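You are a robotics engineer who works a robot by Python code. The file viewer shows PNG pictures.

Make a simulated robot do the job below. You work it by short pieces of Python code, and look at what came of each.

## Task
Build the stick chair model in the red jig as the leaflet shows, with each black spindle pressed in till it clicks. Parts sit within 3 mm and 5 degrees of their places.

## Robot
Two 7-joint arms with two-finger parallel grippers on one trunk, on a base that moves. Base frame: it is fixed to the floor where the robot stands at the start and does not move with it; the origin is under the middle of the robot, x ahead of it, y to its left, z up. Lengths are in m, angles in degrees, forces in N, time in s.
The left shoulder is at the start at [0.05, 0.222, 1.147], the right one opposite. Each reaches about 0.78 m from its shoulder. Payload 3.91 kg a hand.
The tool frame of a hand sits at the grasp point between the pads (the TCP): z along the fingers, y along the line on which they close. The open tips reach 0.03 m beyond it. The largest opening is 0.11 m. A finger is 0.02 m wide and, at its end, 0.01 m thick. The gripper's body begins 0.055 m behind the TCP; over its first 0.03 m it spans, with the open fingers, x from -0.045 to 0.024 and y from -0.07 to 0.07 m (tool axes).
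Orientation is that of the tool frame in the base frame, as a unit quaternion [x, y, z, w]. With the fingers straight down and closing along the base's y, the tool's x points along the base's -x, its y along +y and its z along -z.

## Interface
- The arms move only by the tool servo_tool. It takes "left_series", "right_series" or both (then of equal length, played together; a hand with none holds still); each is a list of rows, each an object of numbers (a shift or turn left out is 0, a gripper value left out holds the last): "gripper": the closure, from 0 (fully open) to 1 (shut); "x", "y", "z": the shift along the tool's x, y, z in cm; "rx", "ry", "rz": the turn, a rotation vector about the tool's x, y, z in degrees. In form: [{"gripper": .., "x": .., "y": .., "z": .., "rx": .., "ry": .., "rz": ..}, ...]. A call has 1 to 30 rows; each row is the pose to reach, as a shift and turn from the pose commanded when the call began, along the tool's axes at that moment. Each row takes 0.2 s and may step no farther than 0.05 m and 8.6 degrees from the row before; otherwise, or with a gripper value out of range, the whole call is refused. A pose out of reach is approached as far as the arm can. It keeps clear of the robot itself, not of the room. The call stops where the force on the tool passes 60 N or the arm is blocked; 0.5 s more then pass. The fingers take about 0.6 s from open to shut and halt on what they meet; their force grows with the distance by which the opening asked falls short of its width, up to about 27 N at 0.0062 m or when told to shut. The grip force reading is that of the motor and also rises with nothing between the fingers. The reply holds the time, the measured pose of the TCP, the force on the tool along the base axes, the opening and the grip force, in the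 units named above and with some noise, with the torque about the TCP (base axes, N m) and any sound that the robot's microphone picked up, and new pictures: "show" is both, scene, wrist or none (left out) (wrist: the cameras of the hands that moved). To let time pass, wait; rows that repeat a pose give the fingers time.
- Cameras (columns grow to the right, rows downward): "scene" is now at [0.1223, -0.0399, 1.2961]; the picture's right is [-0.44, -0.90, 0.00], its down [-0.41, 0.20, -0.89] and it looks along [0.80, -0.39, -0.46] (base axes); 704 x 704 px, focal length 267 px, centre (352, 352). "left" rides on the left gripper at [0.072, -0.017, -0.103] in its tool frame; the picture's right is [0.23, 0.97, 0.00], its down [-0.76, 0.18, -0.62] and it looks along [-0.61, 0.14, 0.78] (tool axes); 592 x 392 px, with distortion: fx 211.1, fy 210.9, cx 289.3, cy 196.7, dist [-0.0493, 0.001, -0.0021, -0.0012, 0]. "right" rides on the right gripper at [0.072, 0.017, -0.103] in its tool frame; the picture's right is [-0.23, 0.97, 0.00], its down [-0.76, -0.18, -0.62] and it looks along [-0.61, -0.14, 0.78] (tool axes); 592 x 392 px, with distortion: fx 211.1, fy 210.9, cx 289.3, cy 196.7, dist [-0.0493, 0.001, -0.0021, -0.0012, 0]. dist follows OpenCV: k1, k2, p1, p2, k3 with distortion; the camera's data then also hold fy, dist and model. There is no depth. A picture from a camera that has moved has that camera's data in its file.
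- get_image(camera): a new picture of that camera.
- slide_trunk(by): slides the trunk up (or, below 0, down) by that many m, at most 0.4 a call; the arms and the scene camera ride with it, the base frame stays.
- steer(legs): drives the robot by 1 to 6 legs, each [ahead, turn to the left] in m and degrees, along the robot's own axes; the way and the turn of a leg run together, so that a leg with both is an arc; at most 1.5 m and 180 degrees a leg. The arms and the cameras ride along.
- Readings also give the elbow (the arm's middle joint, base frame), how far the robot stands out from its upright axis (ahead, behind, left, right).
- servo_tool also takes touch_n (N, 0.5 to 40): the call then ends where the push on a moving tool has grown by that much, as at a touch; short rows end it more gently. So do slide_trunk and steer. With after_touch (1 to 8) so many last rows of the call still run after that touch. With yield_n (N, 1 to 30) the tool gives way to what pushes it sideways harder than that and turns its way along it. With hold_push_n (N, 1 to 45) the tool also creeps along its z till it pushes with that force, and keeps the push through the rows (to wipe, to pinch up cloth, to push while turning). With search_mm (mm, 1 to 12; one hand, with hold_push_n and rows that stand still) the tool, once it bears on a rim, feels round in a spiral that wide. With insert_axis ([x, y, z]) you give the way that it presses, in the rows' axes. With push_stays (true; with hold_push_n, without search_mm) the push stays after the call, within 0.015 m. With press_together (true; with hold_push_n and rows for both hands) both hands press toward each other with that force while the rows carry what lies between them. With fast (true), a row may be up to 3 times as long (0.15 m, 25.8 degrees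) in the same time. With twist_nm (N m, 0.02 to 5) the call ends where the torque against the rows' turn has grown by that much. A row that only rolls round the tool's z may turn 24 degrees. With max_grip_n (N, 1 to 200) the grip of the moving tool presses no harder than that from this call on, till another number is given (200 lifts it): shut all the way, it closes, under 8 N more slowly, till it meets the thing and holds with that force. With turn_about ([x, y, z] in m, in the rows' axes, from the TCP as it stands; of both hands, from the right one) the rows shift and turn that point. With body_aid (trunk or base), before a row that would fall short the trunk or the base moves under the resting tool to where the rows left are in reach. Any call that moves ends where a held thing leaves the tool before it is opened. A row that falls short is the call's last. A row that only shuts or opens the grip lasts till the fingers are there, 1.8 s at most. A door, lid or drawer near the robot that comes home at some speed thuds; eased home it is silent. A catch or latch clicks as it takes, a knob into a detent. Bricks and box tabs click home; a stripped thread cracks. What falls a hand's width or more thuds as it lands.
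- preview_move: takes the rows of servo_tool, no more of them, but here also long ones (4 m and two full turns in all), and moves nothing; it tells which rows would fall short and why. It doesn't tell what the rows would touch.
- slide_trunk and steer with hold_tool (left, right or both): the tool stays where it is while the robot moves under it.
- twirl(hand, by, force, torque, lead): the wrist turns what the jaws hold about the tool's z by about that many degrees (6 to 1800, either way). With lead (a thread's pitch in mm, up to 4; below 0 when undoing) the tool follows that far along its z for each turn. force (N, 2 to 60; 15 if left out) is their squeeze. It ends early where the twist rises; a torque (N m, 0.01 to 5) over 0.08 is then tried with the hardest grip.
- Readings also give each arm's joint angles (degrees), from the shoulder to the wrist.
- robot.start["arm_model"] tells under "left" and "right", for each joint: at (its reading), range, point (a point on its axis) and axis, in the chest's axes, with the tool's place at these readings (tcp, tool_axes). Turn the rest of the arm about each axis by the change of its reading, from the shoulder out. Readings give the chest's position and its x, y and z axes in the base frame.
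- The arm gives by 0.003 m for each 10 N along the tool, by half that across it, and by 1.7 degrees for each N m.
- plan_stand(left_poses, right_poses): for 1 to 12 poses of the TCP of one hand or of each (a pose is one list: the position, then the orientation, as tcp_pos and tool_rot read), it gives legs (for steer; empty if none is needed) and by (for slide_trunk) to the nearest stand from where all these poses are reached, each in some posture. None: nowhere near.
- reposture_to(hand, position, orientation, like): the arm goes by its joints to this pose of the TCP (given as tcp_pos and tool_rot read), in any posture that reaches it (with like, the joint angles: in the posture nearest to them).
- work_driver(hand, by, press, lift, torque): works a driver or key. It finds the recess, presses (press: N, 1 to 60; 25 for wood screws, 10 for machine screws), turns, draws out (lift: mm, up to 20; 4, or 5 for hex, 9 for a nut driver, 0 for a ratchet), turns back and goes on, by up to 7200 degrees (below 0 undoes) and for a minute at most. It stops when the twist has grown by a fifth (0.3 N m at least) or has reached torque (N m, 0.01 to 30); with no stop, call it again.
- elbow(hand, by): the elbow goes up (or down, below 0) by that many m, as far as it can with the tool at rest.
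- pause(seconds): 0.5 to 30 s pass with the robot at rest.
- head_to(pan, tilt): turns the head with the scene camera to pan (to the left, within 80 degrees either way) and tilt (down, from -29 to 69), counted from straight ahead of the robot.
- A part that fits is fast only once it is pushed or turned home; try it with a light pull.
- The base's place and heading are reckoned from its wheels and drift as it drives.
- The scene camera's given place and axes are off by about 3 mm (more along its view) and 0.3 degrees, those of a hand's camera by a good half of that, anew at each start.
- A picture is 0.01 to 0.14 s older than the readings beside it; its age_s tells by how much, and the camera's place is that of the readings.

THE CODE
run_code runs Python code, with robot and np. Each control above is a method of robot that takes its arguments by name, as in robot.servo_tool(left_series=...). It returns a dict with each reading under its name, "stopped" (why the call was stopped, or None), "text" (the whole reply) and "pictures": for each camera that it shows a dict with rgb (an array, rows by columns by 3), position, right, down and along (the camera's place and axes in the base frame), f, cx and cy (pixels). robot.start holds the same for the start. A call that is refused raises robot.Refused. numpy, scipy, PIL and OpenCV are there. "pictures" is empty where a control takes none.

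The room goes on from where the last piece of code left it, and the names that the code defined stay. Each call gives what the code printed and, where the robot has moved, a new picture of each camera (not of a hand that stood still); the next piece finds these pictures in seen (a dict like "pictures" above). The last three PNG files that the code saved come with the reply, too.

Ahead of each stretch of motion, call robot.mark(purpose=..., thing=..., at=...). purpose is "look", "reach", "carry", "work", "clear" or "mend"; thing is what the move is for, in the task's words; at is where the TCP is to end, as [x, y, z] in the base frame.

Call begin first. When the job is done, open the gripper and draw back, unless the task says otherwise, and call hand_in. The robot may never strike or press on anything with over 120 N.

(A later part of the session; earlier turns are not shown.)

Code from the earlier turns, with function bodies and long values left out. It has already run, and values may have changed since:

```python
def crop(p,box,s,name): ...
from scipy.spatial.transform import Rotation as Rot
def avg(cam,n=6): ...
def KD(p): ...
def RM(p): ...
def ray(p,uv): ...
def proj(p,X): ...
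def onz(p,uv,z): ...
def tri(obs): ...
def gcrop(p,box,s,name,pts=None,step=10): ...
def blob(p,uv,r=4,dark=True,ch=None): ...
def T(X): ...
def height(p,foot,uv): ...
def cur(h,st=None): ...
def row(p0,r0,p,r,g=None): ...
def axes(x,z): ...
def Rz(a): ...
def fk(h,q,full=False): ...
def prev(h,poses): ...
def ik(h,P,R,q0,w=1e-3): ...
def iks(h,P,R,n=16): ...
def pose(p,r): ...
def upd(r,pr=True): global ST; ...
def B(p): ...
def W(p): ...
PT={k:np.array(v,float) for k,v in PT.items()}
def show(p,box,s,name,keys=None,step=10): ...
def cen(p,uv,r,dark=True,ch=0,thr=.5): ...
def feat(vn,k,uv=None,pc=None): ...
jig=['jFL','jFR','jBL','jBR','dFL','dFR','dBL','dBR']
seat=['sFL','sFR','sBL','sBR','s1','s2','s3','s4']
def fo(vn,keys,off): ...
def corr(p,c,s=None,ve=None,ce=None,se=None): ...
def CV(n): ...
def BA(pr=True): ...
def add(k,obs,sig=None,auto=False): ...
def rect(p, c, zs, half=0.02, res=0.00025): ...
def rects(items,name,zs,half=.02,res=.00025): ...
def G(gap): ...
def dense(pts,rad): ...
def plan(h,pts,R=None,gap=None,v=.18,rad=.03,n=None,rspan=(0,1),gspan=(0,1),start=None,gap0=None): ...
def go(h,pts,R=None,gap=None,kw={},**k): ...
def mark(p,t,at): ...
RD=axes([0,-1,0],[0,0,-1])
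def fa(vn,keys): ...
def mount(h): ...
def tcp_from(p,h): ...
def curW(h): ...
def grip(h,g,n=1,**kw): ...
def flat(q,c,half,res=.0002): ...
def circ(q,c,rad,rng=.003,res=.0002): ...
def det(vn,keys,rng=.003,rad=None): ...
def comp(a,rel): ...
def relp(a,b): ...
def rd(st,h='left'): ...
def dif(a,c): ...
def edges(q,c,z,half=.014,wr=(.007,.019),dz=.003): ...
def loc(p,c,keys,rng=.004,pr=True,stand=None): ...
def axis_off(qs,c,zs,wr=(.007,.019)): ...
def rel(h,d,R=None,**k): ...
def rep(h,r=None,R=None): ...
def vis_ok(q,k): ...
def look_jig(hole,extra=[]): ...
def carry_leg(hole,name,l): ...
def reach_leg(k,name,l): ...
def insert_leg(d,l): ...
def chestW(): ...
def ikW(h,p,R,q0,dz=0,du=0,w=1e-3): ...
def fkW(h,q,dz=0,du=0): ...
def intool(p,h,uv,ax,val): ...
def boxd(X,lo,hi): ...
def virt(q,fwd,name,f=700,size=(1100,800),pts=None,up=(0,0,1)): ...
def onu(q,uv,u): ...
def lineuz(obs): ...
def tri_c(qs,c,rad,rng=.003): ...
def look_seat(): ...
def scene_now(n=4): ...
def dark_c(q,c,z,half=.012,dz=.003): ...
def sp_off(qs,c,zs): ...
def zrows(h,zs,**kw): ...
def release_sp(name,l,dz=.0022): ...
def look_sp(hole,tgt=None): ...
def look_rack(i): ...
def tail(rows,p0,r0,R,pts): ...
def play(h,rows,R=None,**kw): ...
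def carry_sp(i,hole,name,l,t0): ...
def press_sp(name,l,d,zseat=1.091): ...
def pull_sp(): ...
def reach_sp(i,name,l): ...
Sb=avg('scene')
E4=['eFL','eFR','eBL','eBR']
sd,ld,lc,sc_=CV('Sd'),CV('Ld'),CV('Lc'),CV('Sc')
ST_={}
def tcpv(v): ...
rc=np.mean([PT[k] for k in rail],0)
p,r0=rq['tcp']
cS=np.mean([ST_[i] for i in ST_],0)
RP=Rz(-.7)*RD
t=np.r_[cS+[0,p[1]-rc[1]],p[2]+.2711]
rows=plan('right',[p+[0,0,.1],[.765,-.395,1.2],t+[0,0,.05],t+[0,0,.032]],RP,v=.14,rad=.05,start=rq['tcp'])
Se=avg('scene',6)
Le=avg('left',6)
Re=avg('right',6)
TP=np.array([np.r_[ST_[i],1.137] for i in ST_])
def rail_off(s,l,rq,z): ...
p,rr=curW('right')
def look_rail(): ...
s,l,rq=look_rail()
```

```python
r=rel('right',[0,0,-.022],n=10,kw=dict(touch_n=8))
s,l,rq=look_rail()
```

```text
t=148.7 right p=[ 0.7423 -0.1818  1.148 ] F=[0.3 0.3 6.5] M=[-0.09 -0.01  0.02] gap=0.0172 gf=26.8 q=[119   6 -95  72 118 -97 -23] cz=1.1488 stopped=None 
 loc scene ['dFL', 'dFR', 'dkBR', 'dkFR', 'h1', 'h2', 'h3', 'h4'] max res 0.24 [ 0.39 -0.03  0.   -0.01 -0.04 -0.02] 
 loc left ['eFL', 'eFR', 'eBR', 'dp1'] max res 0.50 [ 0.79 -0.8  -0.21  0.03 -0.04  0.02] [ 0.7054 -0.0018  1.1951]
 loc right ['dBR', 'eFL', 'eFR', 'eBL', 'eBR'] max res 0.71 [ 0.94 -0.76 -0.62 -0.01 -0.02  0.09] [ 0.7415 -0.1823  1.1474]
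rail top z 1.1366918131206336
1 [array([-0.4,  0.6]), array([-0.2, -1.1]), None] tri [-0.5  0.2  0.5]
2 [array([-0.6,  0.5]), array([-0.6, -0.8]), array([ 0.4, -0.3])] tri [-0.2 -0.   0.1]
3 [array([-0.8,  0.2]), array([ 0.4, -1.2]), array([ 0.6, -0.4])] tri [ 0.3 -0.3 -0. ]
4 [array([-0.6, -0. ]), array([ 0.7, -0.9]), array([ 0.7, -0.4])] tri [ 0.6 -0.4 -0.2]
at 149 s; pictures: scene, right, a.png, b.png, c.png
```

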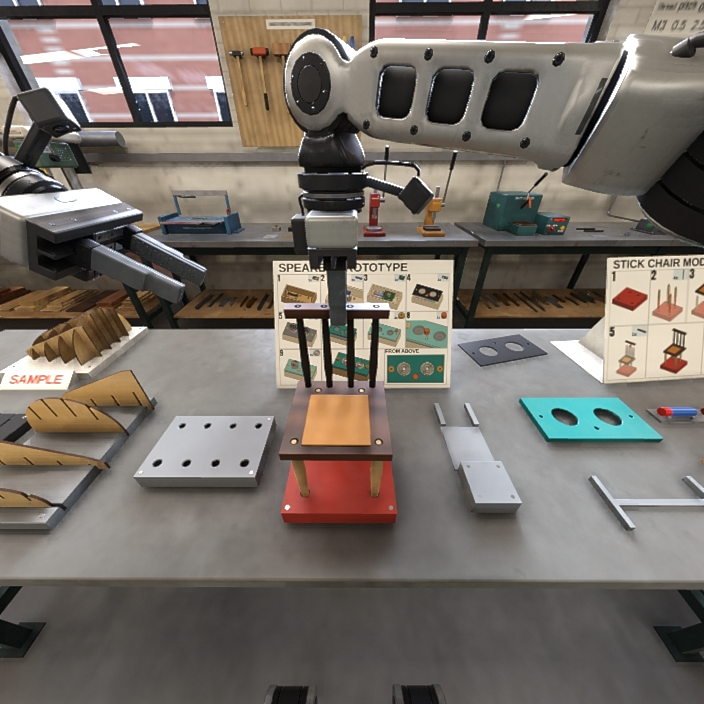

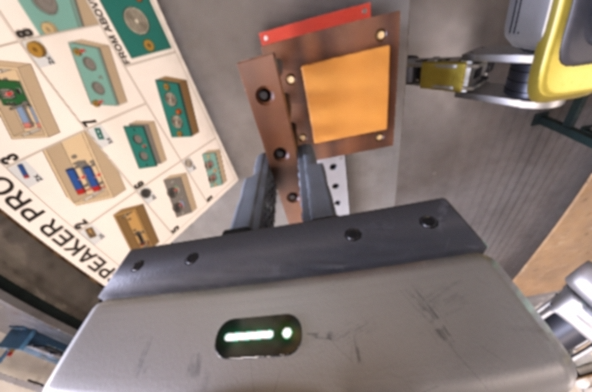

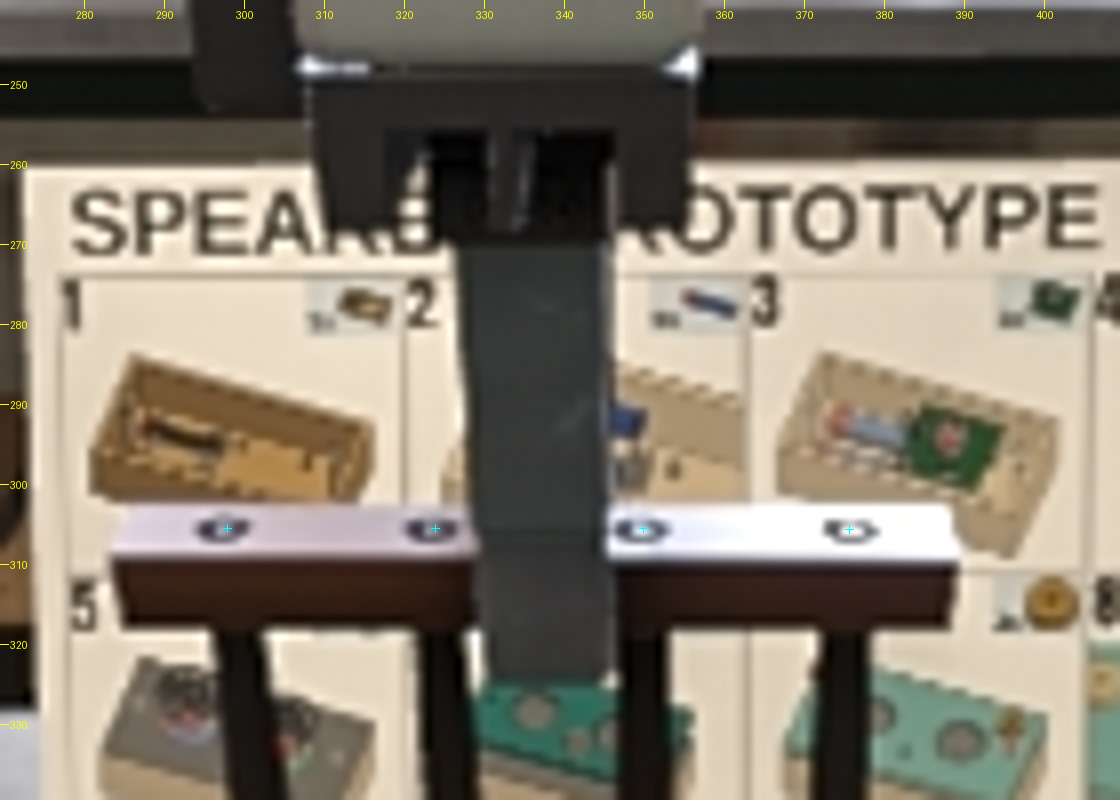

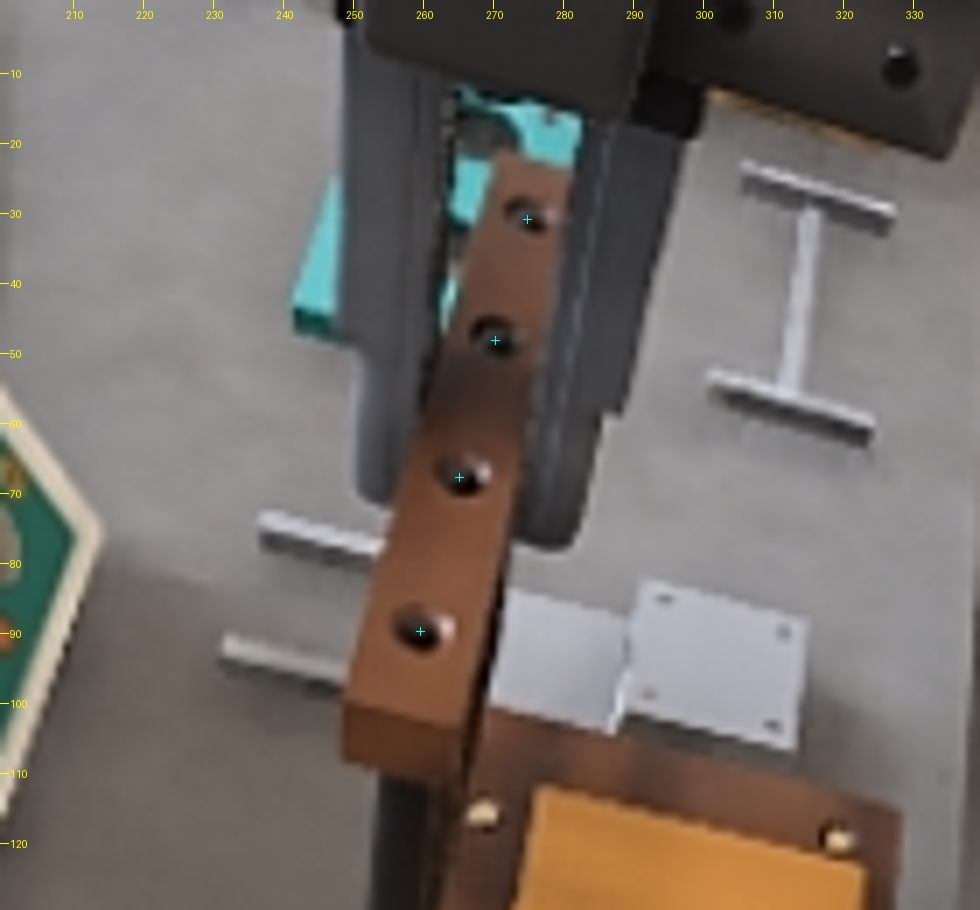

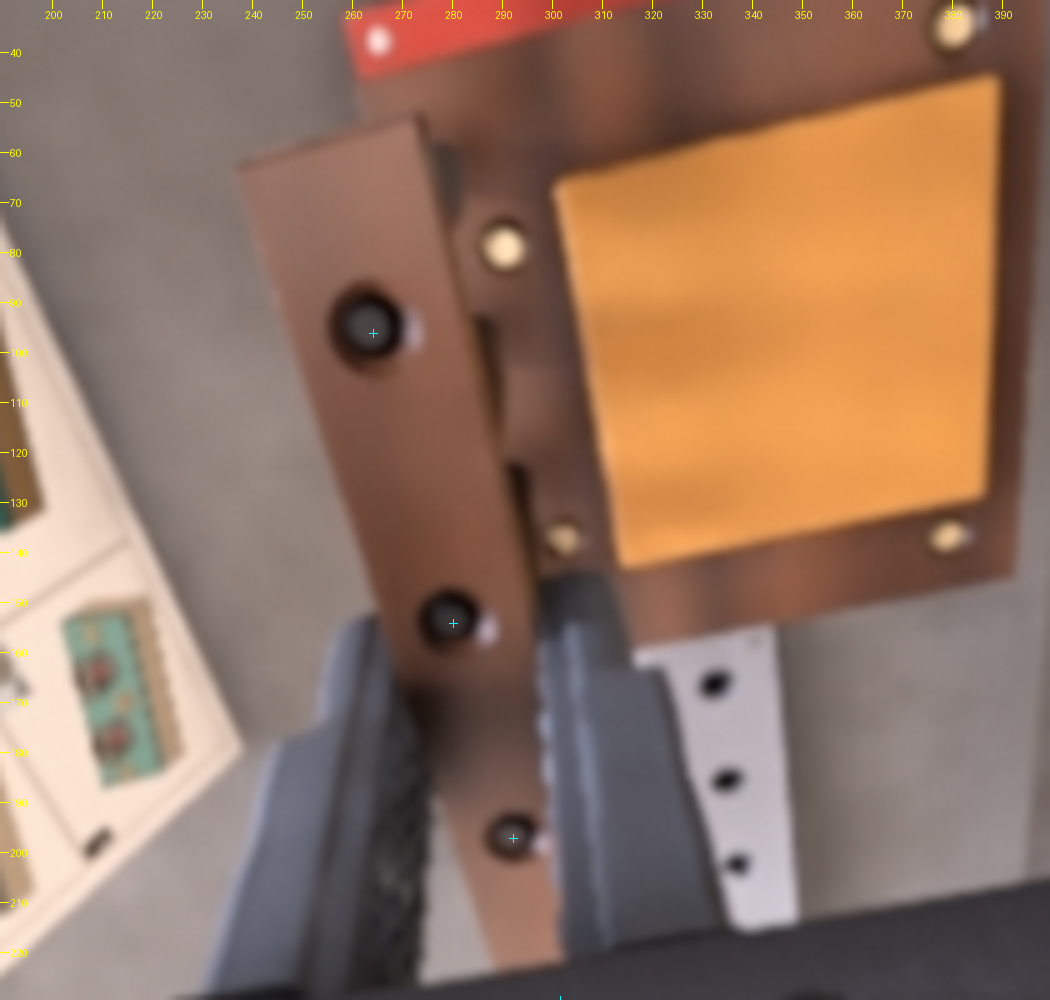

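```python
te=np.array([.66,-.37,1.195]);mark('clear','top rail',te)
r=upd(robot.servo_tool(right_series=[{'z':-.25},{'z':-.25,'gripper':G(.05)},{'z':-.25}]),False);rep('right',r)
p,rr=curW('right')
go('right',[p+[0,0,.05],te],Rot.from_euler('x',25,degrees=True)*rr,gap=.09,v=.15,rad=.025,rspan=(.3,1),gspan=(.1,.8))
Sf=avg('scene',8);Lf=avg('left',8);Rf=avg('right',8)
s=loc(Sf,'scene',['dFL','dFR','dkBR','dkFR','h1','h2','h3','h4'],stand=3);l=loc(Lf,'left',['eFL','eFR','eBR','dp1','dp2','dp3','dFL'],stand=3);rq=loc(Rf,'right',['dBR','dFR'],stand=3)
# where the design puts the holes: the seat's pattern laid on the jig's holes
A=np.array([PT[k][:2] for k in seat[:4]]);Bj=np.array([PT[k][:2] for k in jig[:4]]);U,_,Vt=np.linalg.svd((A-A.mean(0)).T@(Bj-Bj.mean(0)));Q=U@Vt
nom=(np.array([PT[k][:2] for k in seat[4:]])-A.mean(0))@Q+Bj.mean(0)
for k,j in zip(E4,jig[:4]):
    X=circ(s,PT[k],.003)[0];print(k,'off jig hole mm',np.round((X-PT[j])[:2]*1e3,1))
for i in range(4):
    X,e=tri_c([s,l],np.r_[ST_[i+1],1.137],.0044,.003);print('rail hole',i+1,'off mm',np.round((X[:2]-nom[i])*1e3,1),'z',round(X[2],4))
gcrop(s,(250,285,430,535),4,'a.png');gcrop(l,(200,10,350,220),4,'b.png');crop(rq,(150,0,450,240),3,'c.png')
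```

```text
t=149.6 right p=[ 0.7421 -0.1806  1.1476] F=[0.5 0.1 0.4] M=[-0.01 -0.03  0.  ] gap=0.0501 gf=0.1 q=[119   6 -95  71 118 -97 -24] cz=1.1486 Fmean=[-0.5  0.4 -0.2] stopped=None 
t=152.1 right p=[ 0.6625 -0.372   1.1927] F=[0.6 0.3 1. ] M=[-0.01 -0.01  0.  ] gap=0.0881 gf=0.1 roterr=[ 0.07 -0.38 -0.35] q=[119  56 -82 107 129 -93 -29] cz=1.1484 stopped=None 
 loc scene ['dFL', 'dFR', 'dkBR', 'dkFR', 'h1', 'h2', 'h3', 'h4'] max res 0.26 [ 0.38 -0.13 -0.02  0.02 -0.03 -0.05] 
 loc left ['eFL', 'eFR', 'eBR', 'dp1'] max res 0.28 [-0.4  -0.21  0.1   0.06  0.03  0.06] [ 0.7044 -0.0011  1.195 ]
 loc right ['dBR'] max res 0.04 [-0.1   0.2   0.05  0.03  0.01  0.02] [ 0.6607 -0.3719  1.1927]
eFL off jig hole mm [-0.5 -0.1]
eFR off jig hole mm [-0.8  0. ]
eBL off jig hole mm [-0.5 -0.3]
eBR off jig hole mm [-0.5 -0.3]
rail hole 1 off mm [-0.5 -0.2] z 1.1372
rail hole 2 off mm [-0.6 -0. ] z 1.137
rail hole 3 off mm [-0.5  0. ] z 1.1371
rail hole 4 off mm [-0.7  0.2] z 1.137
at 152 s; pictures: scene, right, a.png, b.png, c.png
```

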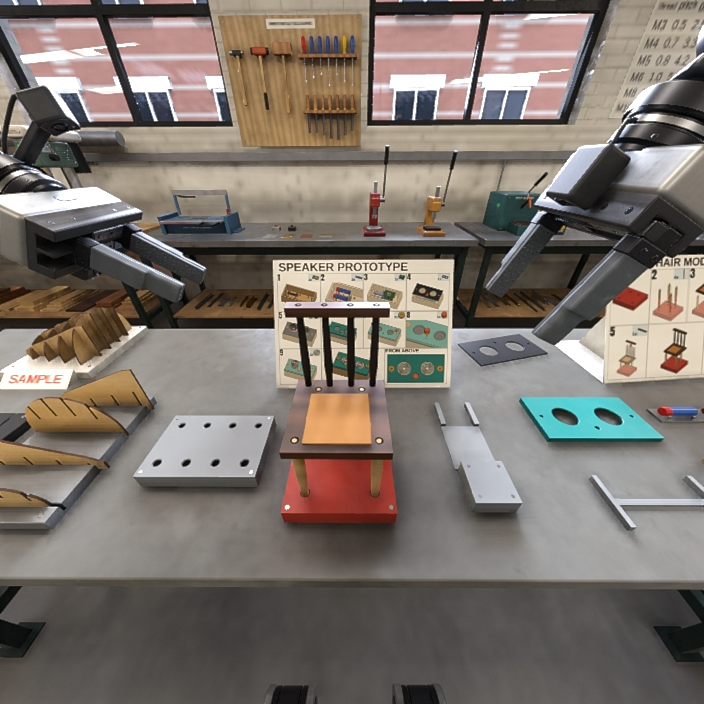

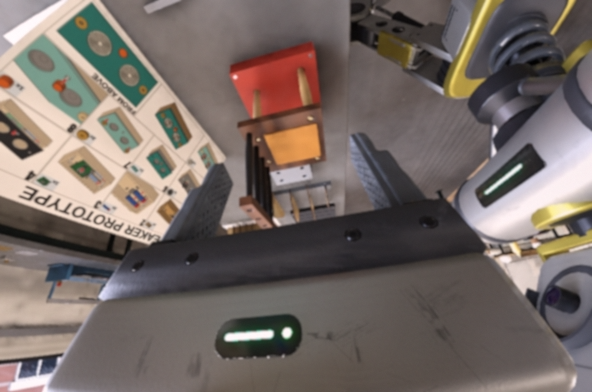

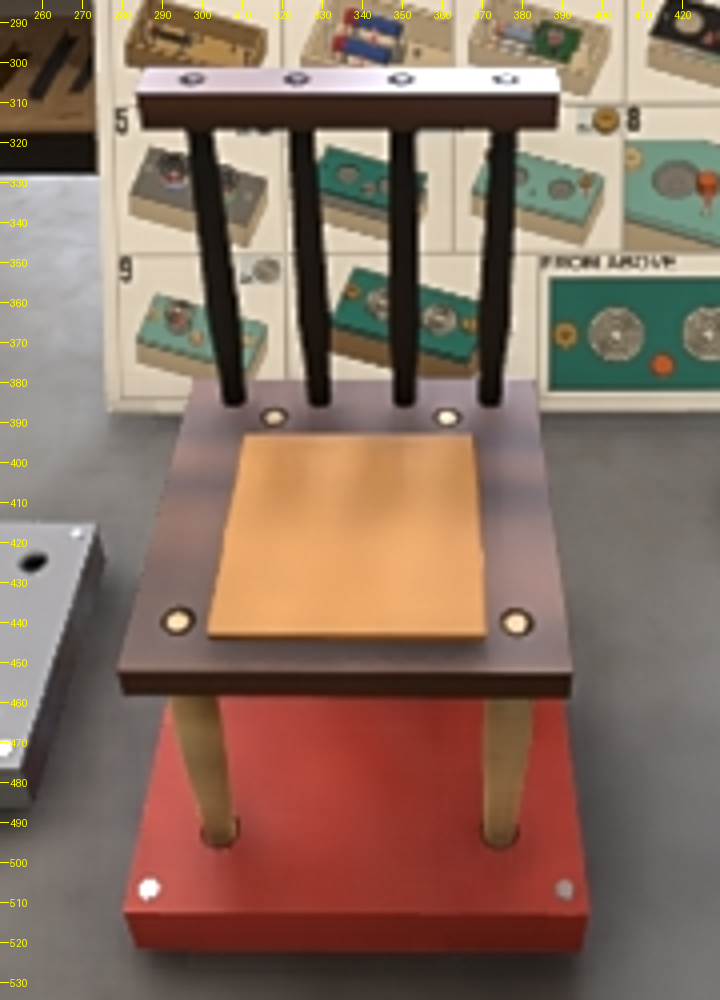

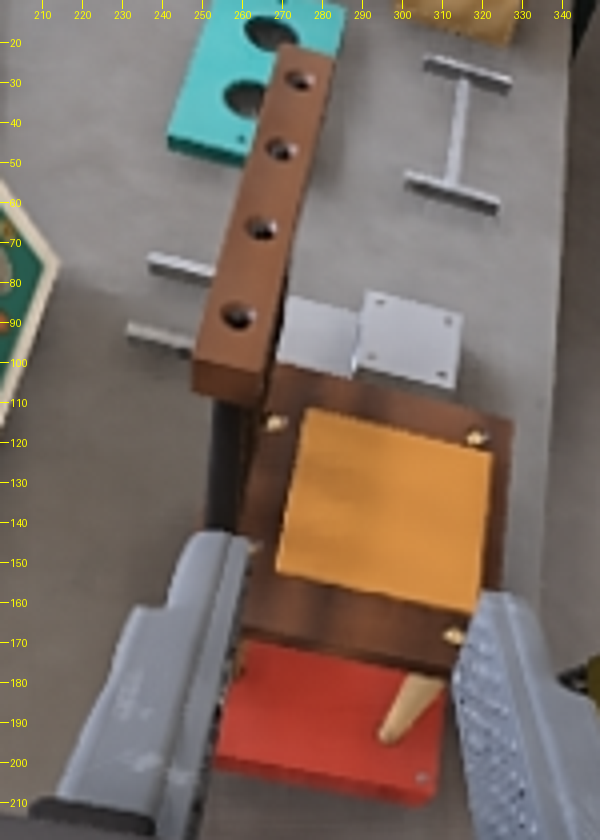

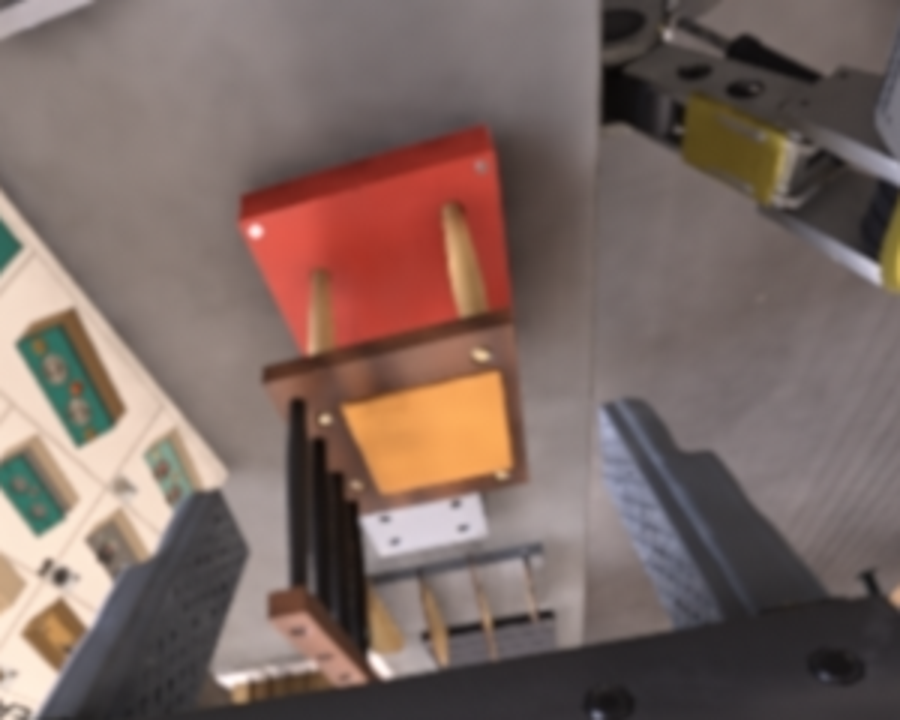

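```python
crop(Se,(600,252,704,388),8,'a.png');crop(Sb,(580,240,704,368),8,'b.png')
```

```text
at 152 s; pictures: a.png, b.png
```

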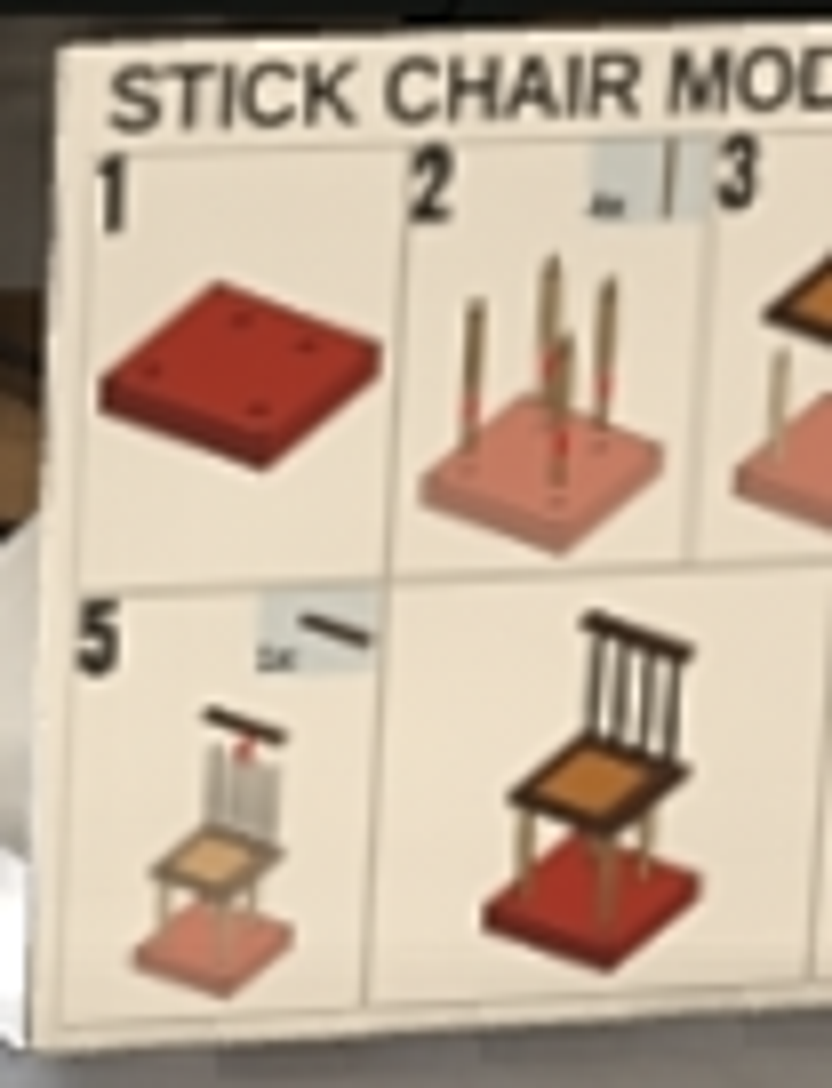

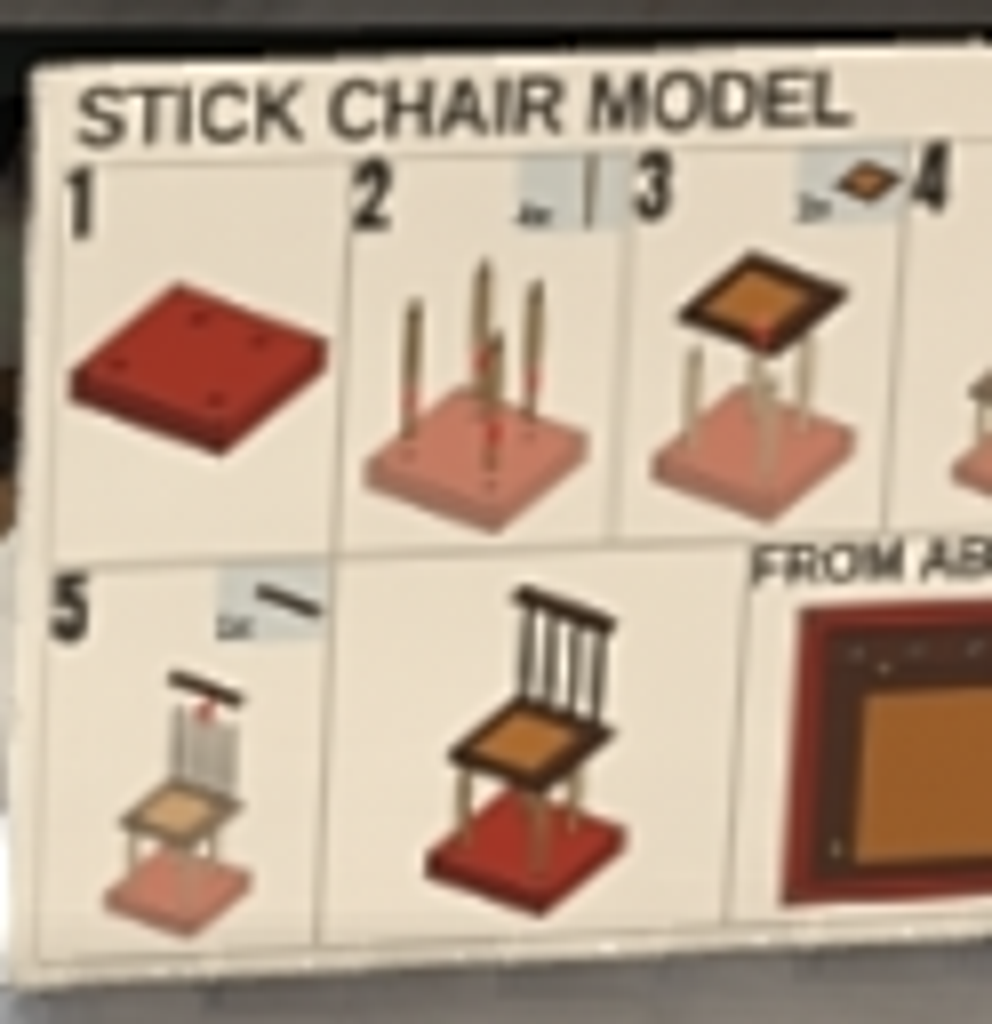

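Request:
hand_in()

```text
Handed in.
```

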